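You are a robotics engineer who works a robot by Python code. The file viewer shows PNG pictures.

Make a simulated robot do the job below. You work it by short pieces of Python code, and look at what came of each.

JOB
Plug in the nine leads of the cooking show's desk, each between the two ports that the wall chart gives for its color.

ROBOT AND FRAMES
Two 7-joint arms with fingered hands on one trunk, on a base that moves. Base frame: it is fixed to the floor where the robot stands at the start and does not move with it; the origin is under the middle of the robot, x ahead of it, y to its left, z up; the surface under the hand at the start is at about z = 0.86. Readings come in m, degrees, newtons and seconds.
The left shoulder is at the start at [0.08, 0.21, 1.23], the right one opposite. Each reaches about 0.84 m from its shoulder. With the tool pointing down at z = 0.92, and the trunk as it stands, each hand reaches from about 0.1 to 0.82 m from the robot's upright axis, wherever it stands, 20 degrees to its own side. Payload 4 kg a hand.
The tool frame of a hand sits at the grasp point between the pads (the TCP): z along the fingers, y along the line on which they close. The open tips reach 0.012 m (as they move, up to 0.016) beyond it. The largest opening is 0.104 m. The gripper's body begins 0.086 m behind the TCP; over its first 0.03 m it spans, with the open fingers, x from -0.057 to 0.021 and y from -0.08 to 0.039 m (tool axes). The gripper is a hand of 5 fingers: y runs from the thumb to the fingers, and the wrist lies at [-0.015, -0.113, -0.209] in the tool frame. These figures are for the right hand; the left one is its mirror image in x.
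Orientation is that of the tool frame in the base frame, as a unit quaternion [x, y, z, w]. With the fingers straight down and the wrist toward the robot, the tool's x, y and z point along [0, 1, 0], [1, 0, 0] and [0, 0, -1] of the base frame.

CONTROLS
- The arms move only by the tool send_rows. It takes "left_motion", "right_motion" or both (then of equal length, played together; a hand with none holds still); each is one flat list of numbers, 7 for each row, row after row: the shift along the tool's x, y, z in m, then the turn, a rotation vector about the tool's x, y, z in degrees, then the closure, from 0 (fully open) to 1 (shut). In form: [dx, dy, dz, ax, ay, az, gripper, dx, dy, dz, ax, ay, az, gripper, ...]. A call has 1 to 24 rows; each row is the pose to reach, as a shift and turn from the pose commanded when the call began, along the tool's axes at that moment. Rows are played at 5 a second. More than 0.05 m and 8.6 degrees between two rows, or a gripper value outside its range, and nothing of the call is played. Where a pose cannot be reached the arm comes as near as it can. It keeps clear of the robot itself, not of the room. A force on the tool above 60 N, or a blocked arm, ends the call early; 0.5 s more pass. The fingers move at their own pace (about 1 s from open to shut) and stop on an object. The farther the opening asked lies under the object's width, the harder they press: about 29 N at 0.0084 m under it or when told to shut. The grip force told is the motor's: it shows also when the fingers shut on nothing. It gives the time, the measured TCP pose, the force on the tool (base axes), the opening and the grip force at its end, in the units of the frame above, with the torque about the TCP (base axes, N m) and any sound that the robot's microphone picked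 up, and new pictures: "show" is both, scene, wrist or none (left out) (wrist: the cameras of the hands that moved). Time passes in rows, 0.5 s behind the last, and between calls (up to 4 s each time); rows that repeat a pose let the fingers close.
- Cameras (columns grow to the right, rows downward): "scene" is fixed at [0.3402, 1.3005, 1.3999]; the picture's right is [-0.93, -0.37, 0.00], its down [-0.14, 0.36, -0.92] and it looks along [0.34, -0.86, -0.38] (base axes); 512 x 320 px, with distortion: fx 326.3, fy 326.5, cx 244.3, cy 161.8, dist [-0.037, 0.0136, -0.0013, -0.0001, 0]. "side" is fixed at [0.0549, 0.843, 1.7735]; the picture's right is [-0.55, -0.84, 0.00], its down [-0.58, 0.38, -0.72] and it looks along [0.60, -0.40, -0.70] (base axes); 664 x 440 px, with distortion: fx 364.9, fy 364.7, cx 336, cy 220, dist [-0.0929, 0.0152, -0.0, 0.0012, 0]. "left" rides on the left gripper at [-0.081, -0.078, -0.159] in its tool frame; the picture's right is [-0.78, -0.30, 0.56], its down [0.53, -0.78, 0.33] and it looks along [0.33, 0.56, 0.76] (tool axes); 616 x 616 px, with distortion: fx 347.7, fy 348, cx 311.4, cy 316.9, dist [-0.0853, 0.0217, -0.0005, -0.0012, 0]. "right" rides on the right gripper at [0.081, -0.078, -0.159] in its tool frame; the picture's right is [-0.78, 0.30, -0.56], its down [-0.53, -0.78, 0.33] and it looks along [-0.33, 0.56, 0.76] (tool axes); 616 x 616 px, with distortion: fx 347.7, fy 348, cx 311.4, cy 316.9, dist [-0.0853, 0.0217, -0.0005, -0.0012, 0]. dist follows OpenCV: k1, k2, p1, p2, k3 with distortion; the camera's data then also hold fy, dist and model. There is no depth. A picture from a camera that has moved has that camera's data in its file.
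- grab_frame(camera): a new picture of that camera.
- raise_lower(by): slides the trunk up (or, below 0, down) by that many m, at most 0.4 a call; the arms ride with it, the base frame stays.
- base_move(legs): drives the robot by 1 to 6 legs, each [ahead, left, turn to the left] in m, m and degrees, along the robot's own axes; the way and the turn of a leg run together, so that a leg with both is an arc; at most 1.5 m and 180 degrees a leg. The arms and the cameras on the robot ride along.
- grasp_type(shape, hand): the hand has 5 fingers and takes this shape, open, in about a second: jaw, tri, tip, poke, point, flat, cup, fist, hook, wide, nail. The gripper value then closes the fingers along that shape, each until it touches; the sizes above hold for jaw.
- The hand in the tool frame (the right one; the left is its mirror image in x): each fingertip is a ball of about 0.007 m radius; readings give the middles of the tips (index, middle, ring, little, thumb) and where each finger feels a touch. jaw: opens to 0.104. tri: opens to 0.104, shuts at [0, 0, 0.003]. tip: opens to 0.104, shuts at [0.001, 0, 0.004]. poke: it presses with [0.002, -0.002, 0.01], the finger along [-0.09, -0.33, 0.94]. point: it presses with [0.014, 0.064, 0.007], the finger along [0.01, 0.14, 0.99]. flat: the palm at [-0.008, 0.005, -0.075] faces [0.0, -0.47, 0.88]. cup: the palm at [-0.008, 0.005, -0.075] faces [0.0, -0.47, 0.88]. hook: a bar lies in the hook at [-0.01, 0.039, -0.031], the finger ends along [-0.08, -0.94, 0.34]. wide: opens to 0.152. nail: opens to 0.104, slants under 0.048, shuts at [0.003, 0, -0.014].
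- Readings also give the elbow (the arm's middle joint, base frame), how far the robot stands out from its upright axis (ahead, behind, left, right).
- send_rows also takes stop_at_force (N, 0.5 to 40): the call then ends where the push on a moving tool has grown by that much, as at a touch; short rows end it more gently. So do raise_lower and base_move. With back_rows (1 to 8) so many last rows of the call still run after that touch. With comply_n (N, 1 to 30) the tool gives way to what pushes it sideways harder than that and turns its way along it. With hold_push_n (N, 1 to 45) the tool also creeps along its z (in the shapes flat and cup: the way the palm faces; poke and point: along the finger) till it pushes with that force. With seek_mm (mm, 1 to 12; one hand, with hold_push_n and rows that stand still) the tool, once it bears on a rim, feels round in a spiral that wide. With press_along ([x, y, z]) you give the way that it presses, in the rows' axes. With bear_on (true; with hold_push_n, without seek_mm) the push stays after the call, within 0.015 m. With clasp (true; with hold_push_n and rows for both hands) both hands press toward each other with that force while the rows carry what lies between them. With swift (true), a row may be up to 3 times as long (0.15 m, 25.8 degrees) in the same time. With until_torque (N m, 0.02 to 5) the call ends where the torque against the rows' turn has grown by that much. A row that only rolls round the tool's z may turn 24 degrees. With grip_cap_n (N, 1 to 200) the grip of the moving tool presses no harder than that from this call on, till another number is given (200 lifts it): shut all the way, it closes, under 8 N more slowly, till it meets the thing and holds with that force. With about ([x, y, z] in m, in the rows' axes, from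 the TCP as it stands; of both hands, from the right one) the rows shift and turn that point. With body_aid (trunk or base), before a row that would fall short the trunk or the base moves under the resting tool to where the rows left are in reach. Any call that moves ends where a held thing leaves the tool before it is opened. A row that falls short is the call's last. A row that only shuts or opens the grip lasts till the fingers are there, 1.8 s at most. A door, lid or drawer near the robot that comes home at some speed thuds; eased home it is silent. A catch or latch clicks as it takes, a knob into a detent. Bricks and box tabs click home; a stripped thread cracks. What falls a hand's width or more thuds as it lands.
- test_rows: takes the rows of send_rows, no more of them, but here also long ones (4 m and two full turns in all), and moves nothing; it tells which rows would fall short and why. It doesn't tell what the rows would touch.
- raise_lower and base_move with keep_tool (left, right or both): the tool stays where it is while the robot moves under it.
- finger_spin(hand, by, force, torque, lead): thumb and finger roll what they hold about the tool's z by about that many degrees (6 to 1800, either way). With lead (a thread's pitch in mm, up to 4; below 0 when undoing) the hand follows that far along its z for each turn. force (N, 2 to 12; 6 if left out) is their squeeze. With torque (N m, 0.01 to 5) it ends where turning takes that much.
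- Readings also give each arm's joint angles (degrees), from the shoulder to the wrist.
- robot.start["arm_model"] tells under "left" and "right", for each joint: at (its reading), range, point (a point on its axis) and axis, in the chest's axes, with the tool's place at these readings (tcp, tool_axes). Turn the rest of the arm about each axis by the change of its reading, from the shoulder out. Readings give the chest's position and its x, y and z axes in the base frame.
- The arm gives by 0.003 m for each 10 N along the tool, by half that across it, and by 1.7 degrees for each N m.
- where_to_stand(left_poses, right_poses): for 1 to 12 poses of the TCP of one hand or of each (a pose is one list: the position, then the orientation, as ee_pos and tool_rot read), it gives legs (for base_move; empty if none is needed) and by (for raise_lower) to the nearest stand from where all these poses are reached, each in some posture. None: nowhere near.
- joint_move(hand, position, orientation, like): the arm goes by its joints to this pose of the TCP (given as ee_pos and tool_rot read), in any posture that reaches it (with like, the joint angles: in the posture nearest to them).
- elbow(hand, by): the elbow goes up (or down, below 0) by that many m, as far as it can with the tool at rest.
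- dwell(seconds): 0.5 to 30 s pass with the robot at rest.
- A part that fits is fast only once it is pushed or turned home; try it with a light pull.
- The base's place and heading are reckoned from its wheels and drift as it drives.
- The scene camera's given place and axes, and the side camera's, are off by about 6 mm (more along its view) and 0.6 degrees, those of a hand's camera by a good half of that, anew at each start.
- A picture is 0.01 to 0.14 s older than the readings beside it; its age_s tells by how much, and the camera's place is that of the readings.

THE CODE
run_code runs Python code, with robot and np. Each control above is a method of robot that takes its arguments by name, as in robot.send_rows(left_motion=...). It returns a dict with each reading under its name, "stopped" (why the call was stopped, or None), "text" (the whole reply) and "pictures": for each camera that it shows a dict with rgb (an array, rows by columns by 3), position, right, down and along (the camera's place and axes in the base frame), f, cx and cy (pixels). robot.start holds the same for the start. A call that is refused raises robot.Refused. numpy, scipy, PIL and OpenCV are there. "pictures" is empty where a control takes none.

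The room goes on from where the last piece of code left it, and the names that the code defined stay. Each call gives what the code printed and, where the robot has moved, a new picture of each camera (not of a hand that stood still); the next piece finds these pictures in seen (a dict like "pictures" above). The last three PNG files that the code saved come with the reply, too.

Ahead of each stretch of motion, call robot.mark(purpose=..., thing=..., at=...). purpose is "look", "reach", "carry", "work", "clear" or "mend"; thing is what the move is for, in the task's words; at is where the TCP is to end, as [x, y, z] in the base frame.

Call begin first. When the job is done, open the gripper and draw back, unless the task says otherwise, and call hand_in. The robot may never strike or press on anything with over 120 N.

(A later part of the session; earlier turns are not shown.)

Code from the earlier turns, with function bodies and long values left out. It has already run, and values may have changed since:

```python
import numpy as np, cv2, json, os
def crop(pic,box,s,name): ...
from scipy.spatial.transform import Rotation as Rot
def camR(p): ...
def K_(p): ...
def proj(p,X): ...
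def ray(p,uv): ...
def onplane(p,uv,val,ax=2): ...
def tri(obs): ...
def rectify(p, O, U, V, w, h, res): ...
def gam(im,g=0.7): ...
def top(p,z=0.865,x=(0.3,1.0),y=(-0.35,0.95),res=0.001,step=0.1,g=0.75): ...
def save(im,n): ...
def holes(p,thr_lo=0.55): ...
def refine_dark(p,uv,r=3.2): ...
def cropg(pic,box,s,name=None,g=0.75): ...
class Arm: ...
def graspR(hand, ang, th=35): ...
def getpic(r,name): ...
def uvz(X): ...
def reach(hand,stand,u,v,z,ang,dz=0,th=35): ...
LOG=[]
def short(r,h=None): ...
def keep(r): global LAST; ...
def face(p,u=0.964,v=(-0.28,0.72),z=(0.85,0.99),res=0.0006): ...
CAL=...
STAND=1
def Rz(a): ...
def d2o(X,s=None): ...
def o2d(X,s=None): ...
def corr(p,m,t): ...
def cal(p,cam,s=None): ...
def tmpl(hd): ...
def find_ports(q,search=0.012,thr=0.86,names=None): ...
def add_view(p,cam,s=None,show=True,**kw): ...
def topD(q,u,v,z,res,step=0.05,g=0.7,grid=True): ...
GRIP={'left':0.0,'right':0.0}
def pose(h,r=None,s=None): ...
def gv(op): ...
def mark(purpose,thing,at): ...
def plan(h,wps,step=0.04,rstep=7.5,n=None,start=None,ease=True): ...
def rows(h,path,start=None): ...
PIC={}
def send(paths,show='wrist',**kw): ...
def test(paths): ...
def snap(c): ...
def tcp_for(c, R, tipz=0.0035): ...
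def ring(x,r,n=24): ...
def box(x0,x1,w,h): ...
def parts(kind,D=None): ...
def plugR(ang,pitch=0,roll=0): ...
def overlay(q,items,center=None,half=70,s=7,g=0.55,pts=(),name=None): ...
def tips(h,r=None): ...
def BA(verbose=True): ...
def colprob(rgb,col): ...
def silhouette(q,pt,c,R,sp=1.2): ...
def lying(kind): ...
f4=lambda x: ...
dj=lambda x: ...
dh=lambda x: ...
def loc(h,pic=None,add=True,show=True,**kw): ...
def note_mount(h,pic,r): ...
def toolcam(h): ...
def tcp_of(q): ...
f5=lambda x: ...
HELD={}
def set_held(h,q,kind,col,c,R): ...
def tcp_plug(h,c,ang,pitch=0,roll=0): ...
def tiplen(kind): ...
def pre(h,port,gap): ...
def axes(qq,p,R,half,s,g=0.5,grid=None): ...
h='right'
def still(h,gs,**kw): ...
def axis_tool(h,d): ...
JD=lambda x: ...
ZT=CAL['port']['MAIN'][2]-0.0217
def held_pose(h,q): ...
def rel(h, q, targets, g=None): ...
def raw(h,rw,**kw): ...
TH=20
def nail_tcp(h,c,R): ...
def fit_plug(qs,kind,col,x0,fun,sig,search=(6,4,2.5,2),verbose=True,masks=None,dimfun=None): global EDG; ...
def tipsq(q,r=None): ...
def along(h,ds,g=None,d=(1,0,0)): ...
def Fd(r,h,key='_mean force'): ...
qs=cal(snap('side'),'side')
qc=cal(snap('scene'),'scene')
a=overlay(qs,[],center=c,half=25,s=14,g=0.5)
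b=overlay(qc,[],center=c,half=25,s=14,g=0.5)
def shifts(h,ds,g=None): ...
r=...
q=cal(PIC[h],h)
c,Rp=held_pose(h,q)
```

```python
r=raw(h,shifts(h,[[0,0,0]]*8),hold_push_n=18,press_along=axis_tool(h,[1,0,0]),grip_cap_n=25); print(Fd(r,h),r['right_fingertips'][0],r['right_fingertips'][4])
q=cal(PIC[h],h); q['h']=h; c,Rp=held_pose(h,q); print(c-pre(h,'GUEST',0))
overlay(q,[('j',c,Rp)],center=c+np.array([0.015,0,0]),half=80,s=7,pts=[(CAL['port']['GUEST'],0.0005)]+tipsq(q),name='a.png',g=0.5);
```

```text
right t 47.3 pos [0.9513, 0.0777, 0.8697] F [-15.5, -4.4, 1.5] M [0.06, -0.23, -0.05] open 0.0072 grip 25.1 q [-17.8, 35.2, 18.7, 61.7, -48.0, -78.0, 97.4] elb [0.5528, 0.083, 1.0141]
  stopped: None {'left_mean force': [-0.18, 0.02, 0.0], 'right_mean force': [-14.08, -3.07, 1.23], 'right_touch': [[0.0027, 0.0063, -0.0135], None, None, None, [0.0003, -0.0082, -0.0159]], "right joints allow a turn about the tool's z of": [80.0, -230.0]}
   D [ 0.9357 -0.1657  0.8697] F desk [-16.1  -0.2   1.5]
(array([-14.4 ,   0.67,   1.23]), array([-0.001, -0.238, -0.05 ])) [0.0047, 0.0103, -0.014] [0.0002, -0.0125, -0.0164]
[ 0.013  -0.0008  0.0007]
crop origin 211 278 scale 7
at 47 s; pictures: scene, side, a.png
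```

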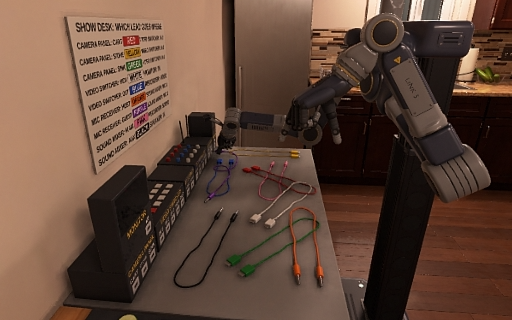

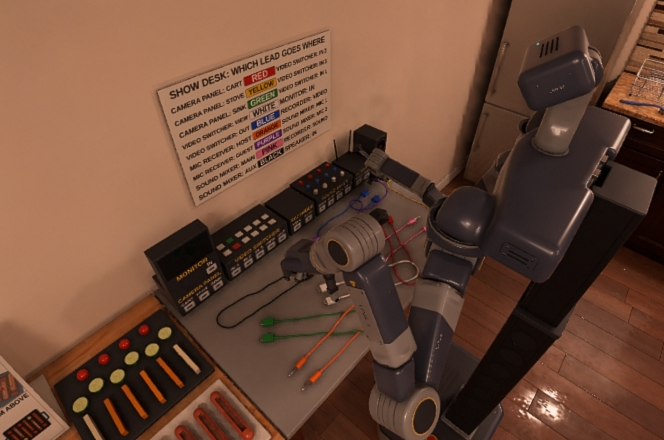

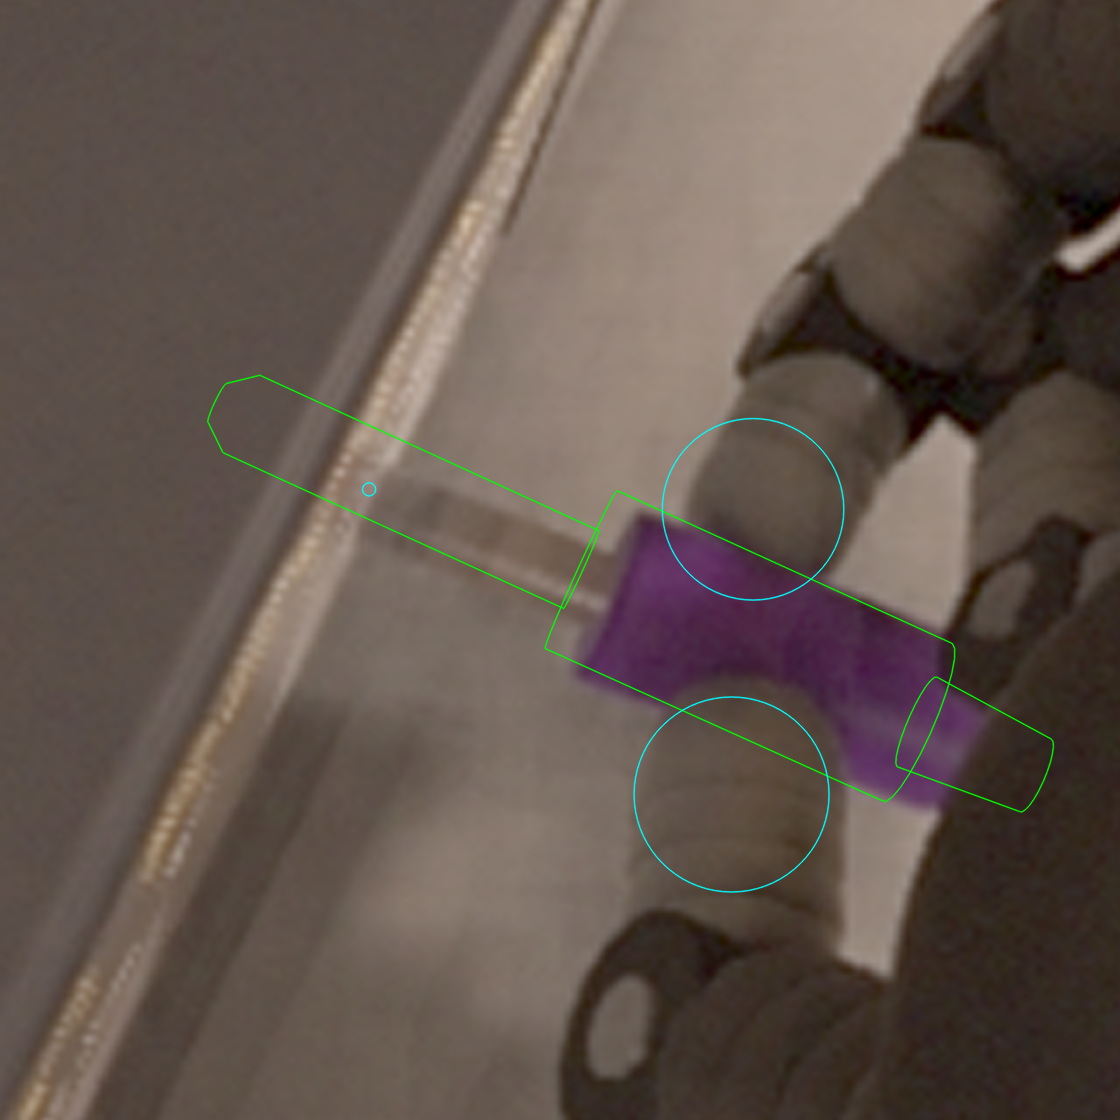

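```python
r=raw(h,shifts(h,[[0,0,0]]*3),hold_push_n=14,seek_mm=3,press_along=axis_tool(h,[1,0,0])); print(Fd(r,h),r['right_fingertips'][0],r['right_fingertips'][4]); print(r['text'][-600:])
q=cal(PIC[h],h); q['h']=h; c,Rp=held_pose(h,q); print(c-pre(h,'GUEST',0))
overlay(q,[('j',c,Rp)],center=c+np.array([0.015,0,0]),half=80,s=7,pts=[(CAL['port']['GUEST'],0.0005)]+tipsq(q),name='a.png',g=0.5);
```

```text
right t 63.8 pos [0.9561, 0.0786, 0.8703] F [-9.7, 0.1, 1.4] M [-0.02, -0.14, -0.1] open 0.0071 grip 24.4 q [-16.2, 40.0, 17.6, 55.6, -49.0, -81.3, 93.4] elb [0.5744, 0.0912, 1.0304]
  stopped: None {'left_mean force': [-0.04, 0.01, 0.05], 'right_mean force': [-5.9, -0.96, 0.48], 'right_touch': [[0.0043, 0.0042, -0.0112], None, None, None, [0.0004, -0.0092, -0.0146]], "right joints allow a turn about the tool's z of": [50.0, -200.0], 'the right tool went since the first touch': [0.0051, 0.002, 0.0016]}
   D [ 0.9406 -0.166   0.8703] F desk [-9.3  2.6  1.4]
(array([-5.95,  0.6 ,  0.48]), array([-0.055, -0.13 , -0.1  ])) [0.0046, 0.0094, -0.0143] [0.0022, -0.0124, -0.0151]
0022, -0.0124, -0.0151]]
right_touch: [[0.0043, 0.0042, -0.0112], -, -, -, [0.0004, -0.0092, -0.0146]]
right_joint angles: [-16.2, 40.0, 17.6, 55.6, -49.0, -81.3, 93.4]
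right_elbow: [0.5744, 0.0912, 1.0304]
right joints allow a turn about the tool's z of: [50.0, -200.0]
the right tool went since the first touch: [0.0051, 0.002, 0.0016]
trunk travel left (down, up): [-0.645, 0.195]
robot x, y, heading: [0.2962, 0.1809, 14.2]
stands out: [0.627, 0.27, 0.528, 0.312]
chest position: [0.2921, 0.1814, 1.2692]
chest axes: [[0.9692, 0.2464, -0.0002], [-0.2464, 0.9692, -0.0015], [-0.0002, 0.0015, 1.0]]
[ 0.0198 -0.0001  0.0025]
crop origin 212 276 scale 7
at 64 s; pictures: scene, right, side, a.png
```

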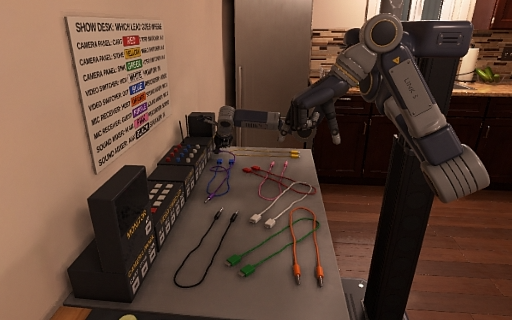

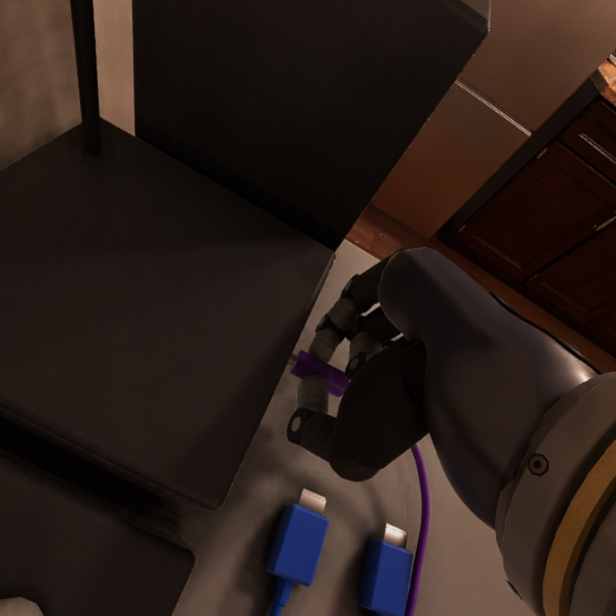

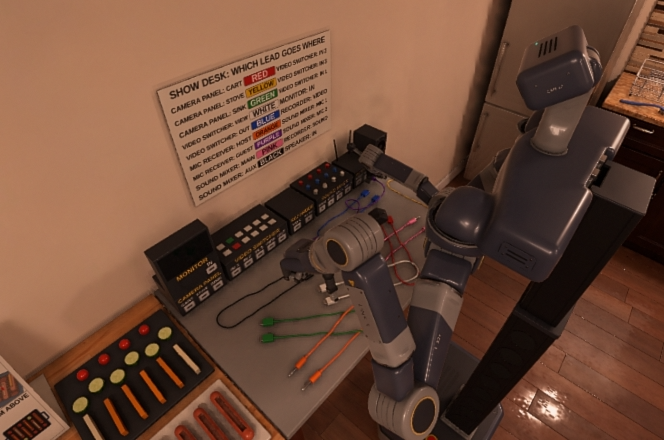

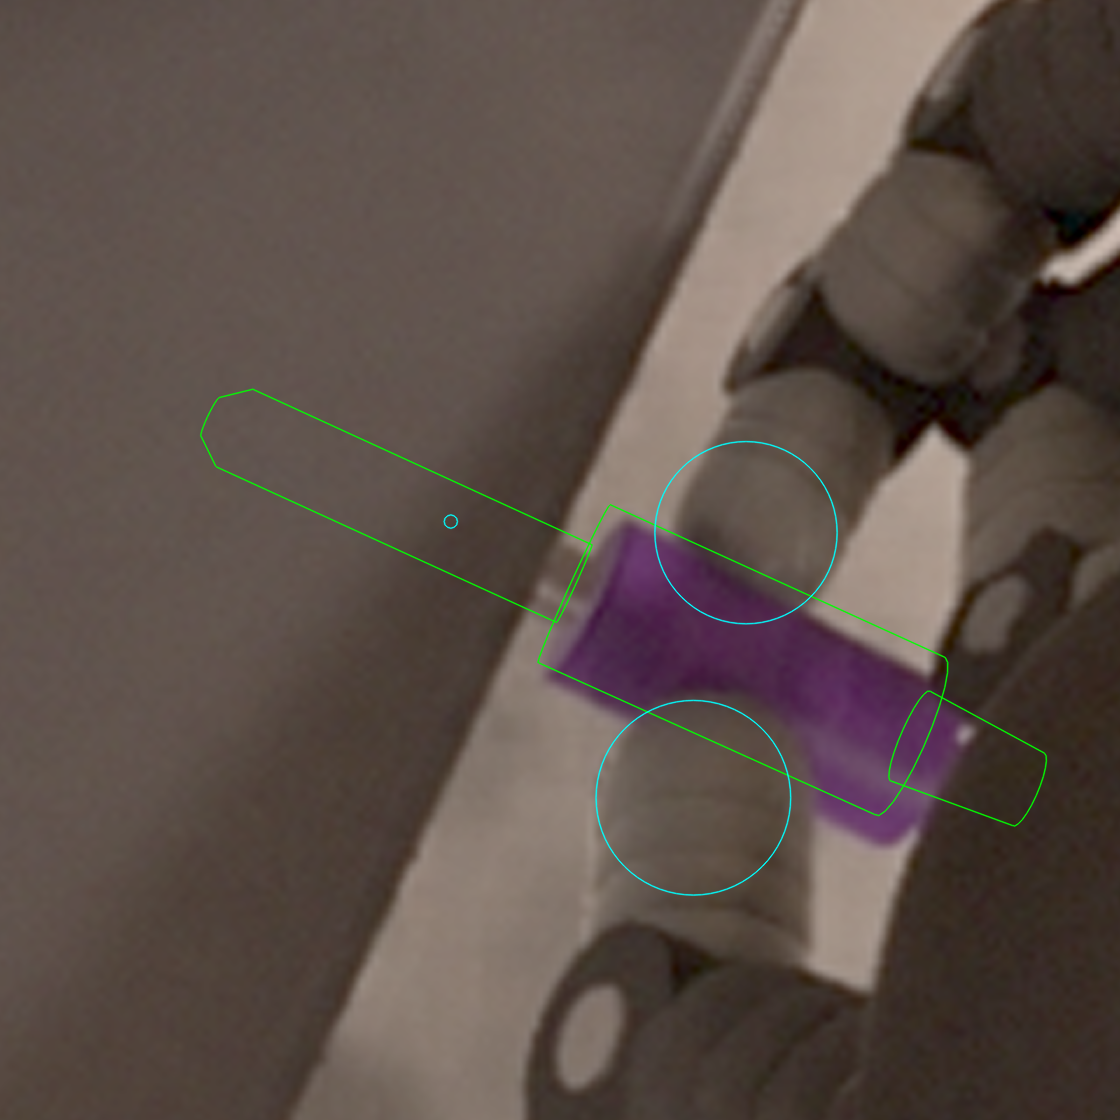

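```python
for L in LOG[-8:]:
    p_,R_=pose(h,L); print(L['t'],p_,np.degrees(Rot.from_matrix(R_@graspR(h,0,TH).T).as_rotvec()).round(1),Fd(L,h,'_wrist_force'),L['chest position'])
r=keep(robot.dwell(seconds=1.0)); print(Fd(r,h),pose(h)[0],r['right_opening'],r.get('right_touch'))
qs=cal(snap('side'),'side'); qc=cal(snap('scene'),'scene')
a=overlay(qs,[],center=c+[0,0,0.06],half=45,s=8,g=0.5); b=overlay(qc,[],center=c+[0,0,0.06],half=45,s=8,g=0.5); save(np.hstack([a,b]),'a.png')
```

```text
37.0 [ 0.8982 -0.1888  0.8537] [ 0.1  0.2 -5.9] (array([-0.96, -0.88,  2.7 ]), array([-0.062,  0.037, -0.04 ])) [0.2946, 0.1806, 1.2693]
39.0 [ 0.9166 -0.1633  0.8665] [-0.2  0.1  2.5] (array([-0.47,  0.95, -0.9 ]), array([ 0.004, -0.022, -0.01 ])) [0.2943, 0.1802, 1.2691]
40.9 [ 0.9315 -0.164   0.8675] [0.2 0.5 2.6] (array([-0.55,  0.25,  0.7 ]), array([ 0.024, -0.027, -0.01 ])) [0.2938, 0.1803, 1.2691]
42.3 [ 0.9321 -0.1659  0.8675] [0.2 0.8 2. ] (array([-6.45, -0.14,  1.9 ]), array([ 0.025, -0.1  ,  0.03 ])) [0.2945, 0.1817, 1.27]
43.8 [ 0.9321 -0.1657  0.8674] [0.2 0.3 2.2] (array([-6.13, -0.85,  2.  ]), array([-0.021, -0.119, -0.06 ])) [0.2949, 0.1816, 1.27]
45.5 [ 0.9328 -0.1649  0.8691] [0.3 0.5 2.4] (array([-7.97,  0.78,  0.6 ]), array([-0.017, -0.14 , -0.03 ])) [0.2946, 0.1817, 1.27]
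47.3 [ 0.9357 -0.1657  0.8697] [0.1 0.5 2.2] (array([-16.11,  -0.25,   1.5 ]), array([-0.001, -0.238, -0.05 ])) [0.2917, 0.1801, 1.2704]
63.8 [ 0.9406 -0.166   0.8703] [-1.1  6.8  3.5] (array([-9.34,  2.6 ,  1.4 ]), array([-0.055, -0.13 , -0.1  ])) [0.2921, 0.1814, 1.2692]
(array([-9.06,  2.57,  1.44]), array([-0.027, -0.138, -0.09 ])) [ 0.9406 -0.166   0.8703] 0.0071 [[0.0048, 0.0058, -0.0114], None, None, None, [0.001, -0.0093, -0.0147]]
crop origin 327 119 scale 8
crop origin 170 93 scale 8
at 65 s; pictures: scene, side, a.png
```

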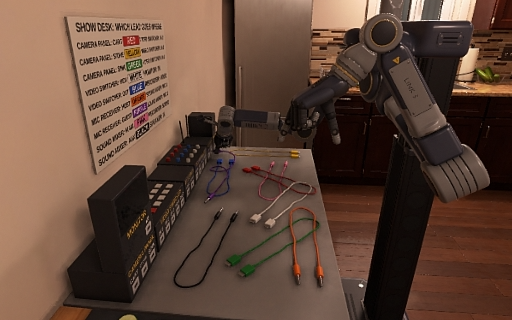

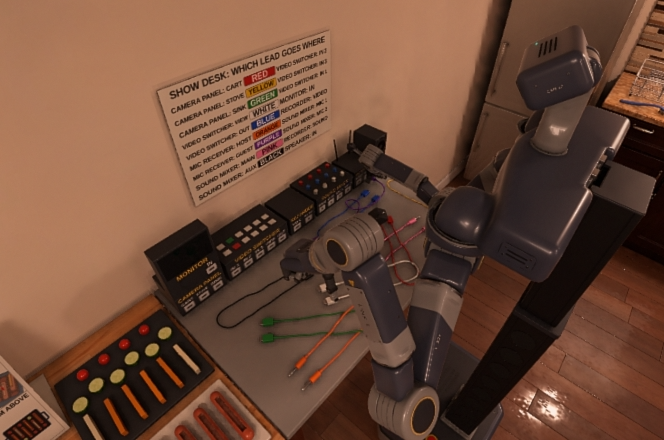

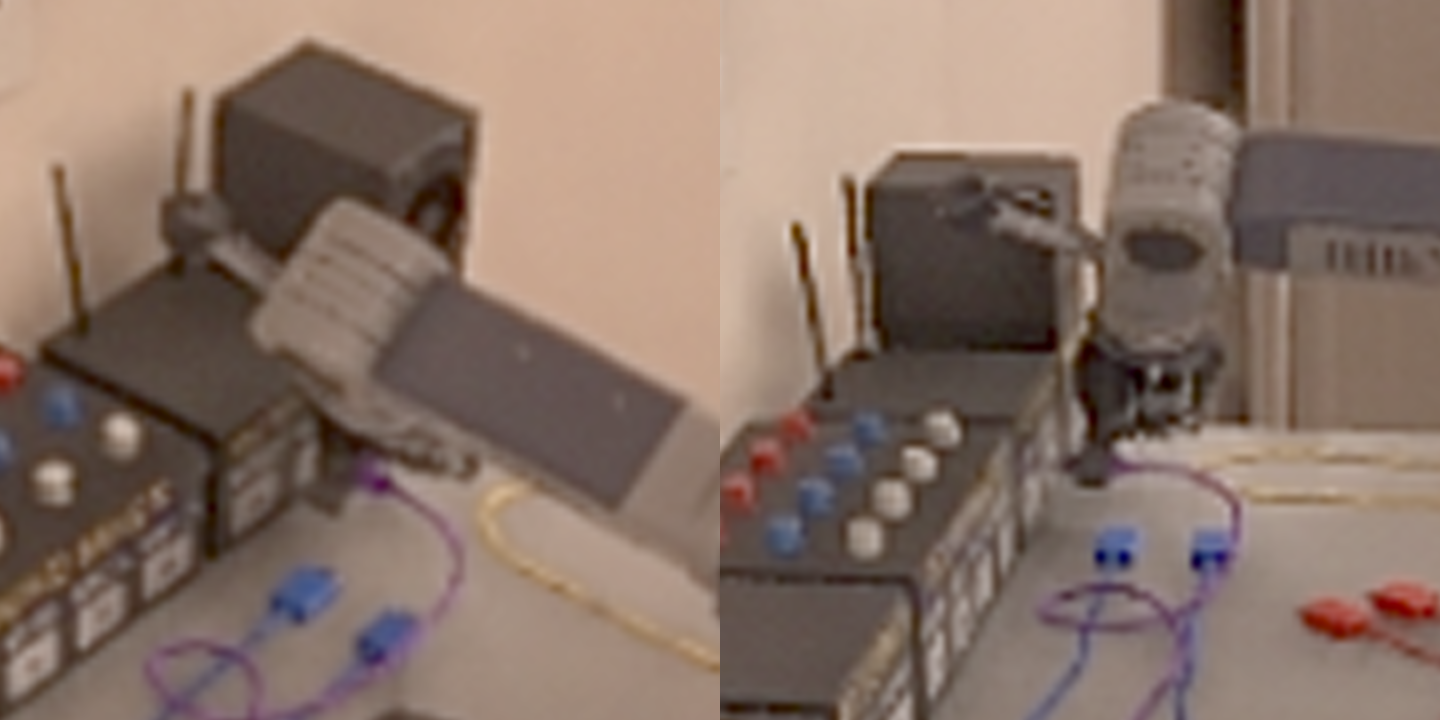

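```python
r=raw(h,shifts(h,[[0,0.001,0.0005],[0,0.002,0.001]]+[[0,0.002,0.001]]*6),hold_push_n=14,press_along=axis_tool(h,[1,0,0])); print(Fd(r,h),r['right_fingertips'][0],r['right_fingertips'][4])
q=cal(PIC[h],h); q['h']=h; c,Rp=held_pose(h,q); print(c-pre(h,'GUEST',0))
overlay(q,[('j',c,Rp)],center=c+np.array([0.015,0,0]),half=80,s=7,pts=[(CAL['port']['GUEST'],0.0005)]+tipsq(q),name='a.png',g=0.5);
```

```text
right t 67.0 pos [0.9578, 0.0801, 0.8698] F [-13.5, -3.8, 0.2] M [0.03, -0.16, -0.11] open 0.0076 grip 25.1 q [-16.1, 40.6, 17.6, 54.6, -49.1, -81.3, 93.8] elb [0.5732, 0.0925, 1.0291]
  stopped: None {'left_mean force': [0.19, 0.04, -0.16], 'right_mean force': [-12.18, -1.96, 0.17], 'right_touch': [[0.004, 0.0054, -0.013], None, None, None, [0.0001, -0.0085, -0.0146]], "right joints allow a turn about the tool's z of": [50.0, -190.0]}
   D [ 0.9426 -0.165   0.8698] F desk [-14.   -0.2   0.2]
(array([-12.27,   1.25,   0.17]), array([-0.012, -0.162, -0.11 ])) [0.0046, 0.0094, -0.0143] [0.0008, -0.0128, -0.016]
[0.0214 0.0007 0.0028]
crop origin 212 276 scale 7
at 67 s; pictures: scene, side, a.png
```

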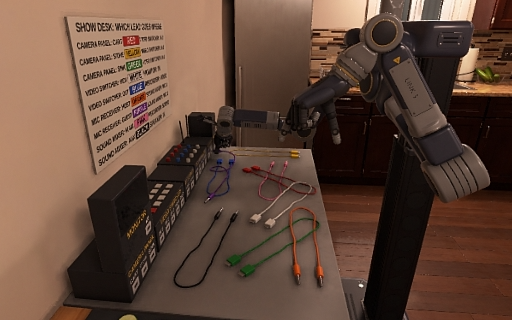

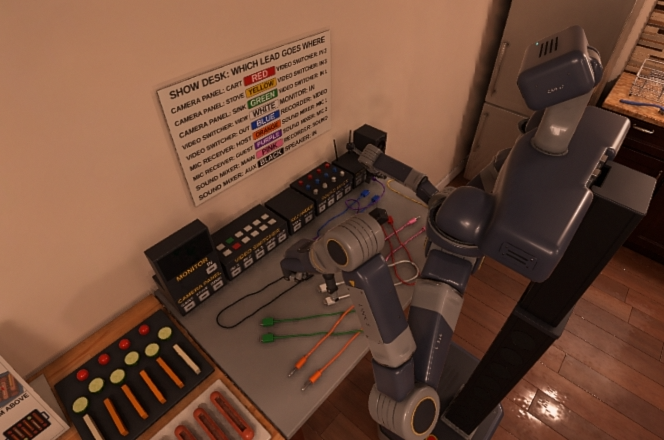

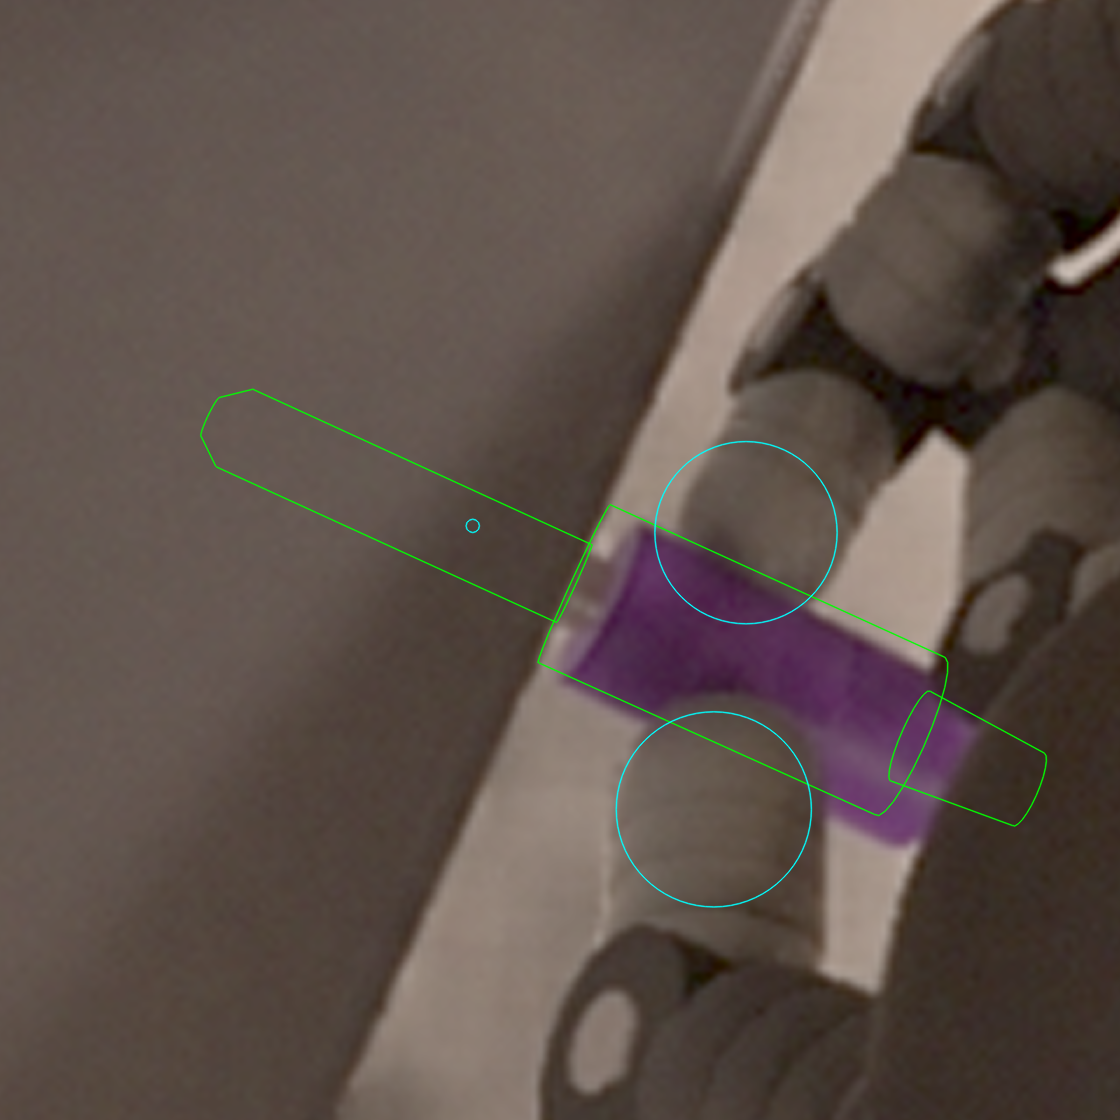

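```python
def moves(h,ms,g=None):
    # ms: (shift in desk axes, rotvec in desk axes in degrees)
    R=pose(h)[1]; return [float(x) for s,w in ms for x in list(R.T@np.array(s,float))+list(R.T@np.array(w,float))+[GRIP[h] if g is None else g]]
PINCH=[0.002,-0.001,-0.014]
r=raw(h,moves(h,[([0,0,0],[0,0,-a_]) for a_ in (1,2,3,4,5,5,5,5,5,5)]),hold_push_n=14,press_along=axis_tool(h,[1,0,0]),about=PINCH); print(Fd(r,h),r['right_fingertips'][0],r['right_fingertips'][4])
def status(port):
    global q
    q=cal(PIC[h],h); q['h']=h; c,Rp=held_pose(h,q); p_,R_=pose(h)
    print('depth,v,z',((c-pre(h,port,0))*1e3).round(1),'hand rot',np.degrees(Rot.from_matrix(R_@graspR(h,0,TH).T).as_rotvec()).round(1))
    overlay(q,[(HELD[h]['kind'],c,Rp)],center=c+np.array([0.015,0,0]),half=80,s=6,pts=[(CAL['port'][port],0.0005)]+tipsq(q),name='a.png',g=0.5)
status('GUEST')
```

```text
right t 69.3 pos [0.9612, 0.0824, 0.8719] F [-8.9, -3.0, 0.2] M [0.0, -0.14, -0.03] open 0.0072 grip 24.5 q [-15.9, 43.7, 17.6, 49.7, -51.1, -83.2, 99.1] elb [0.5853, 0.0975, 1.0404]
  stopped: None {'left_mean force': [0.09, -0.23, 0.29], 'right_mean force': [-10.8, -2.28, 0.37], 'right_touch': [[0.0019, 0.0043, -0.0122], None, None, None, [0.0002, -0.0078, -0.0149]], "right joints allow a turn about the tool's z of": [40.0, -200.0]}
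   D [ 0.9465 -0.1637  0.8719] F desk [-9.4 -0.6  0.2]
(array([-11.02,   0.59,   0.37]), array([-0.036, -0.135, -0.03 ])) [0.0046, 0.0094, -0.0143] [0.0, -0.0127, -0.0165]
depth,v,z [26.1  2.2  4. ] hand rot [-1.   7.  -1.3]
crop origin 212 278 scale 6
at 69 s; pictures: scene, right, side, a.png
```

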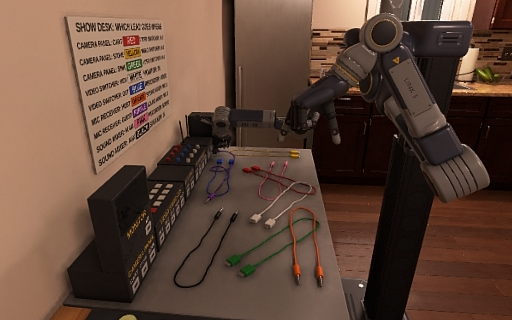

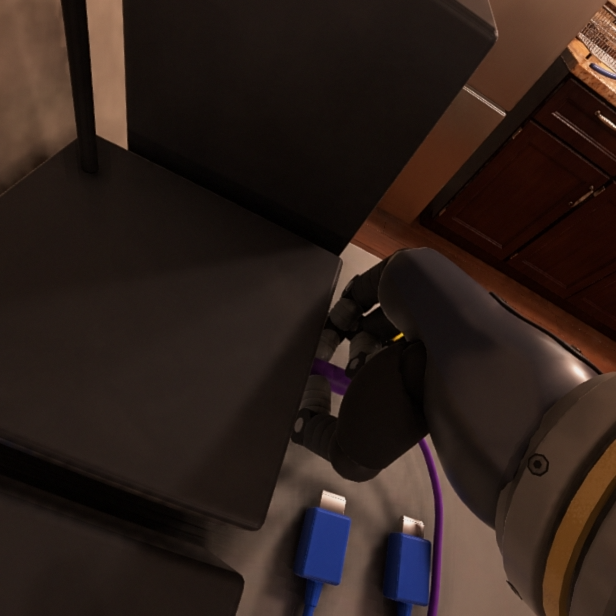

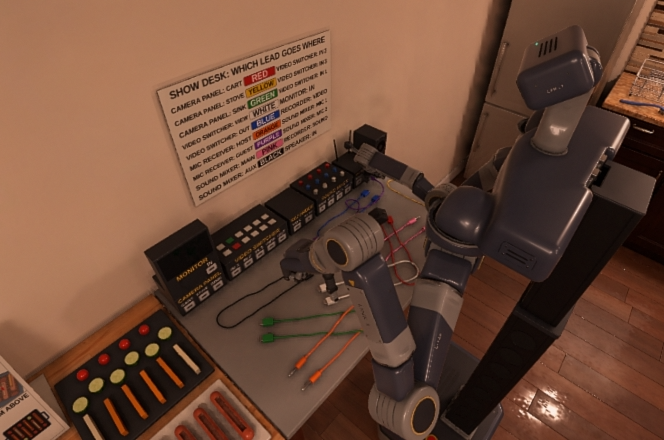

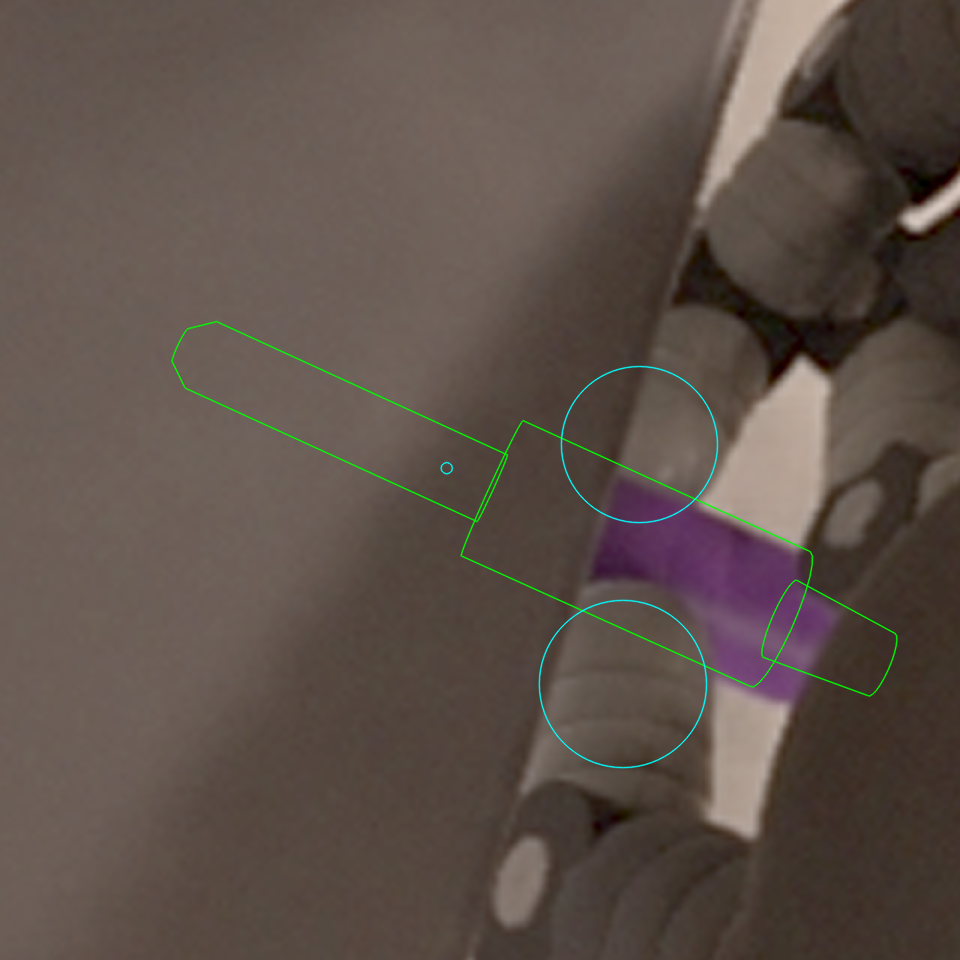

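```python
r=raw(h,shifts(h,[[0,0,0]]*10),hold_push_n=17,press_along=axis_tool(h,[1,0,0])); print(Fd(r,h),r['right_fingertips'][0],r['right_fingertips'][4]); status('GUEST')
```

```text
right t 71.5 pos [0.9676, 0.0834, 0.8707] F [-17.1, -3.2, 0.3] M [0.04, -0.22, 0.0] open 0.0072 grip 25.2 q [-15.1, 45.5, 17.3, 46.5, -51.4, -82.4, 99.9] elb [0.5977, 0.0985, 1.0458]
  stopped: None {'left_mean force': [-0.03, -0.02, 0.0], 'right_mean force': [-12.32, -2.02, 0.85], 'right_touch': [[0.0023, 0.0052, -0.0121], None, None, None, [0.0, -0.0083, -0.0159]], "right joints allow a turn about the tool's z of": [40.0, -190.0], 'heard': 'snap'}
   D [ 0.9529 -0.1644  0.8707] F desk [-17.3   1.3   0.3]
(array([-12.42,   1.23,   0.85]), array([-0.018, -0.223,  0.   ])) [0.0046, 0.0094, -0.0143] [0.0, -0.0127, -0.0165]
depth,v,z [32.9  0.4  3.4] hand rot [-1.1  7.1 -1.3]
crop origin 212 278 scale 6
at 72 s; pictures: scene, right, side, a.png
```

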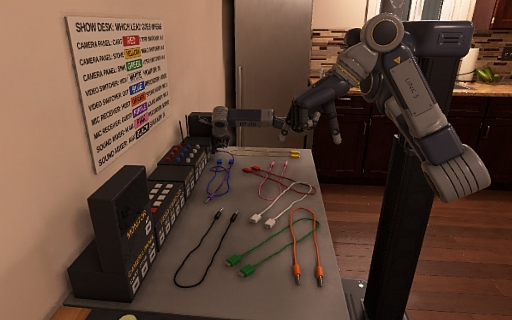

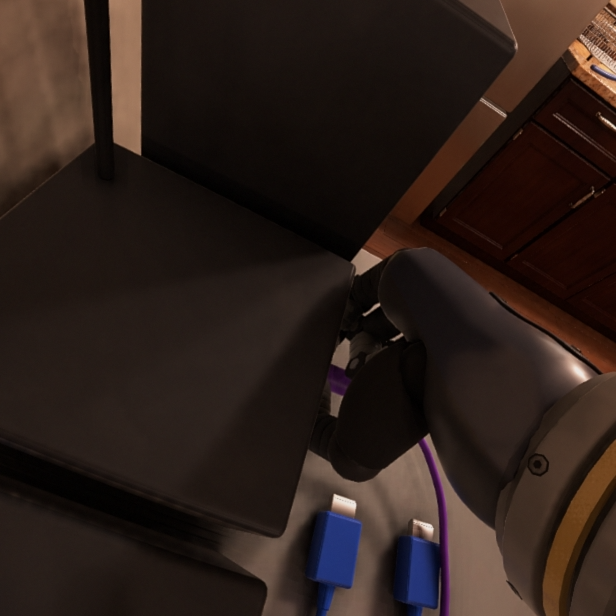

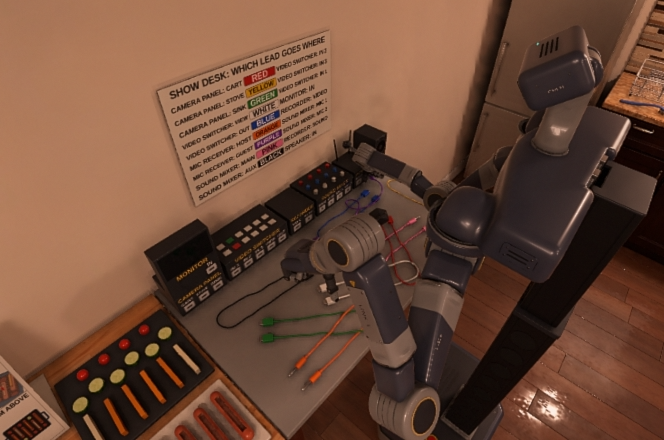

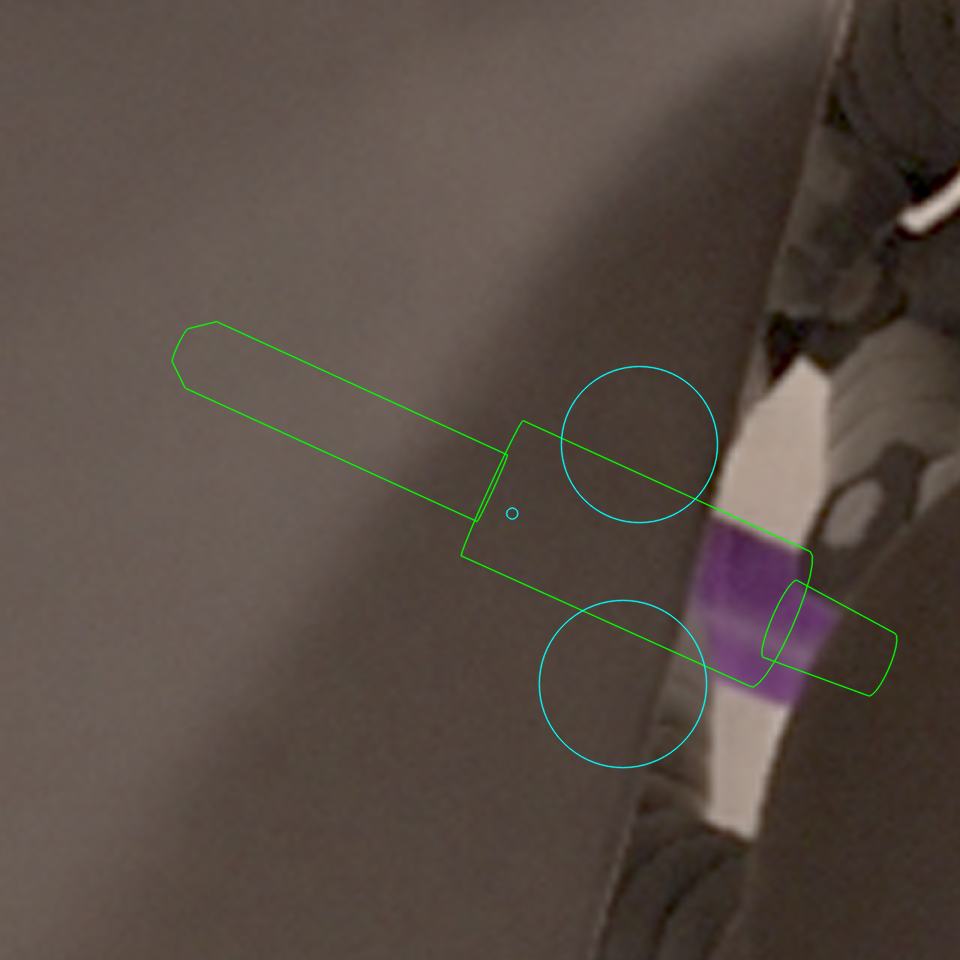

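```python
u0=pose(h)[0][0]
r=raw(h,shifts(h,[[0,0,0]]*6),hold_push_n=3,press_along=axis_tool(h,[-1,0,0])); print(Fd(r,h),pose(h)[0][0]-u0); status('GUEST')
```

```text
right t 72.9 pos [0.9651, 0.0833, 0.8715] F [3.8, 1.8, -1.1] M [-0.05, 0.08, 0.03] open 0.0069 grip 24.5 q [-15.9, 43.5, 17.4, 50.3, -50.9, -83.1, 98.7] elb [0.5877, 0.1005, 1.0404]
  stopped: None {'left_mean force': [0.21, -0.07, 0.15], 'right_mean force': [1.01, 0.6, -0.43], 'right_touch': [[0.0029, 0.0044, -0.0119], None, None, None, [0.0036, -0.0078, -0.015]], "right joints allow a turn about the tool's z of": [50.0, -200.0]}
   D [ 0.9505 -0.1638  0.8715] F desk [ 4.1  0.8 -1.1]
(array([ 1.13,  0.32, -0.43]), array([-0.028,  0.09 ,  0.03 ])) -0.002440977639608266
depth,v,z [29.   1.8  3.6] hand rot [-1.1  7.  -1. ]
crop origin 212 278 scale 6
at 73 s; pictures: scene, right, side, a.png
```

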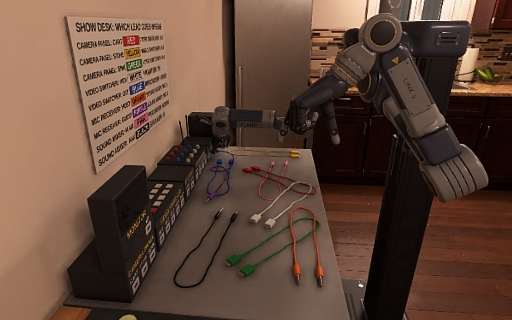

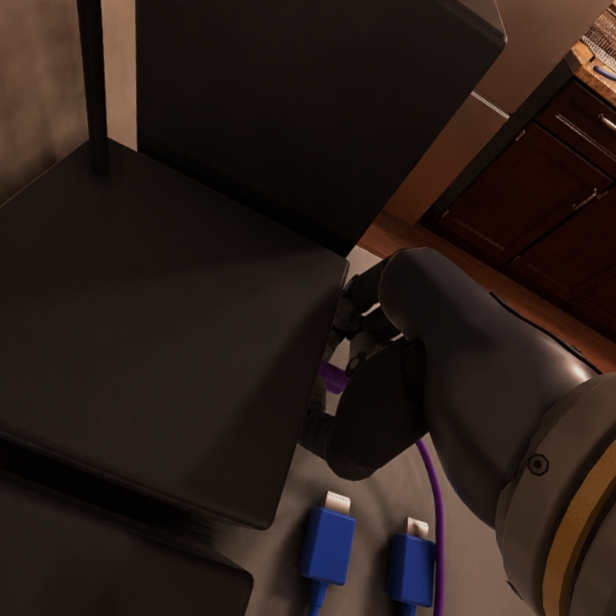

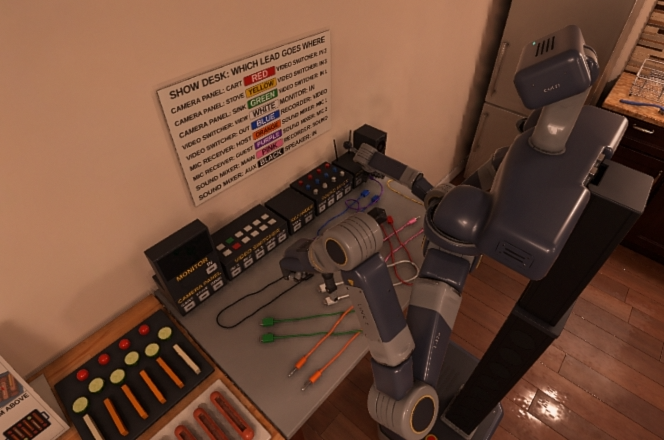

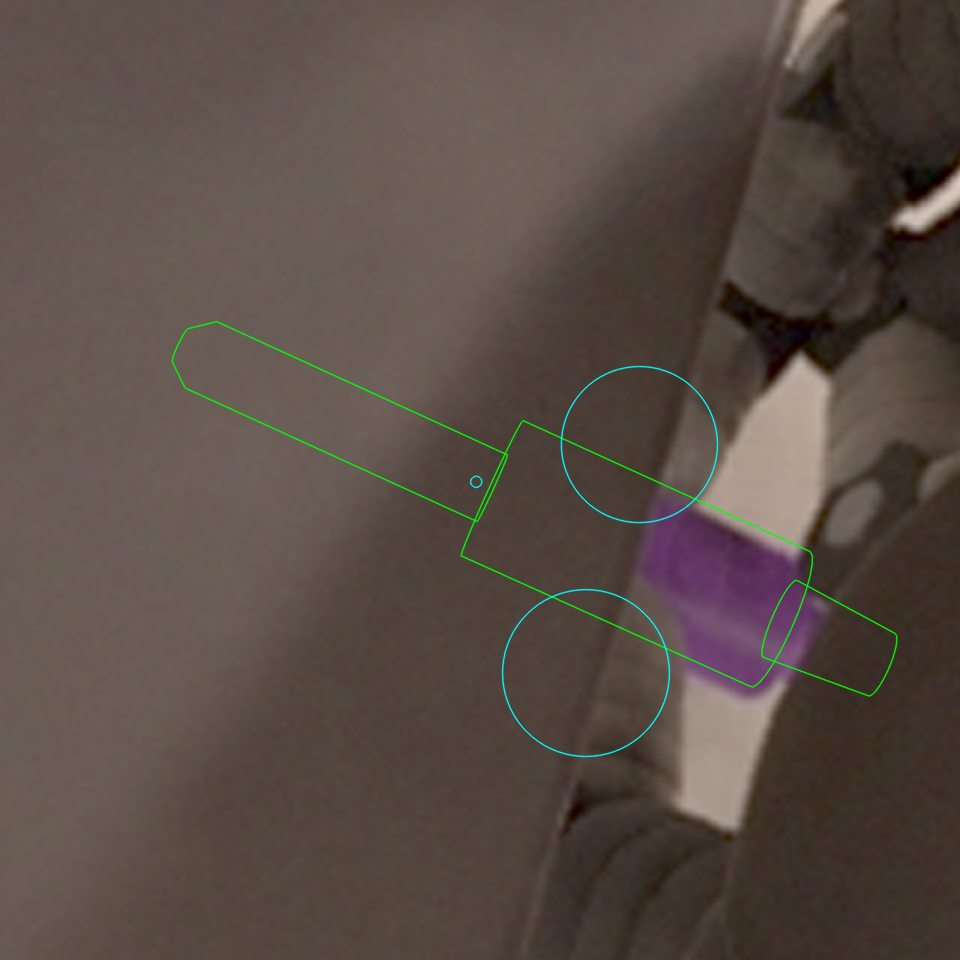

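```python
snap('left'); ql=loc('left')
x=fit_plug(ql,'j','purple',[0.888,0.218,77],lying('j'),[.005,.005,5],dimfun=JD)
overlay(ql,[('j',*lying('j')(x))],half=60,s=8,name='a.png')
save(topD(cal(snap('side'),'side'),(0.5,1.0),(-0.3,0.7),ZT+0.004,0.0008,step=0.1),'b.png')
```

```text
left 1 STOVE(-0.9,2.6|0.96) SINK(-0.7,2.5|0.96) IN1(-0.4,2.4|0.96) IN2(-0.3,2.3|0.96) IN3(-0.1,2.2|0.96) VIEW(-0.2,2.1|0.97) OUT(-0.0,2.0|0.97) VIDEO(0.0,1.9|0.95) SOUND(0.0,1.9|0.97) MAIN(-0.1,1.7|0.98) AUX(-0.1,1.6|0.98) MON(-0.6,2.0|0.97)
   view shift mm [-0.2 -0.4 -0.7] deg [-0.11  0.01 -0.04]
purple fit [ 0.8857  0.2219 75.4948] n 47 inl 46 med px 0.08
crop origin 458 103 scale 8
at 73 s; pictures: a.png, b.png
```

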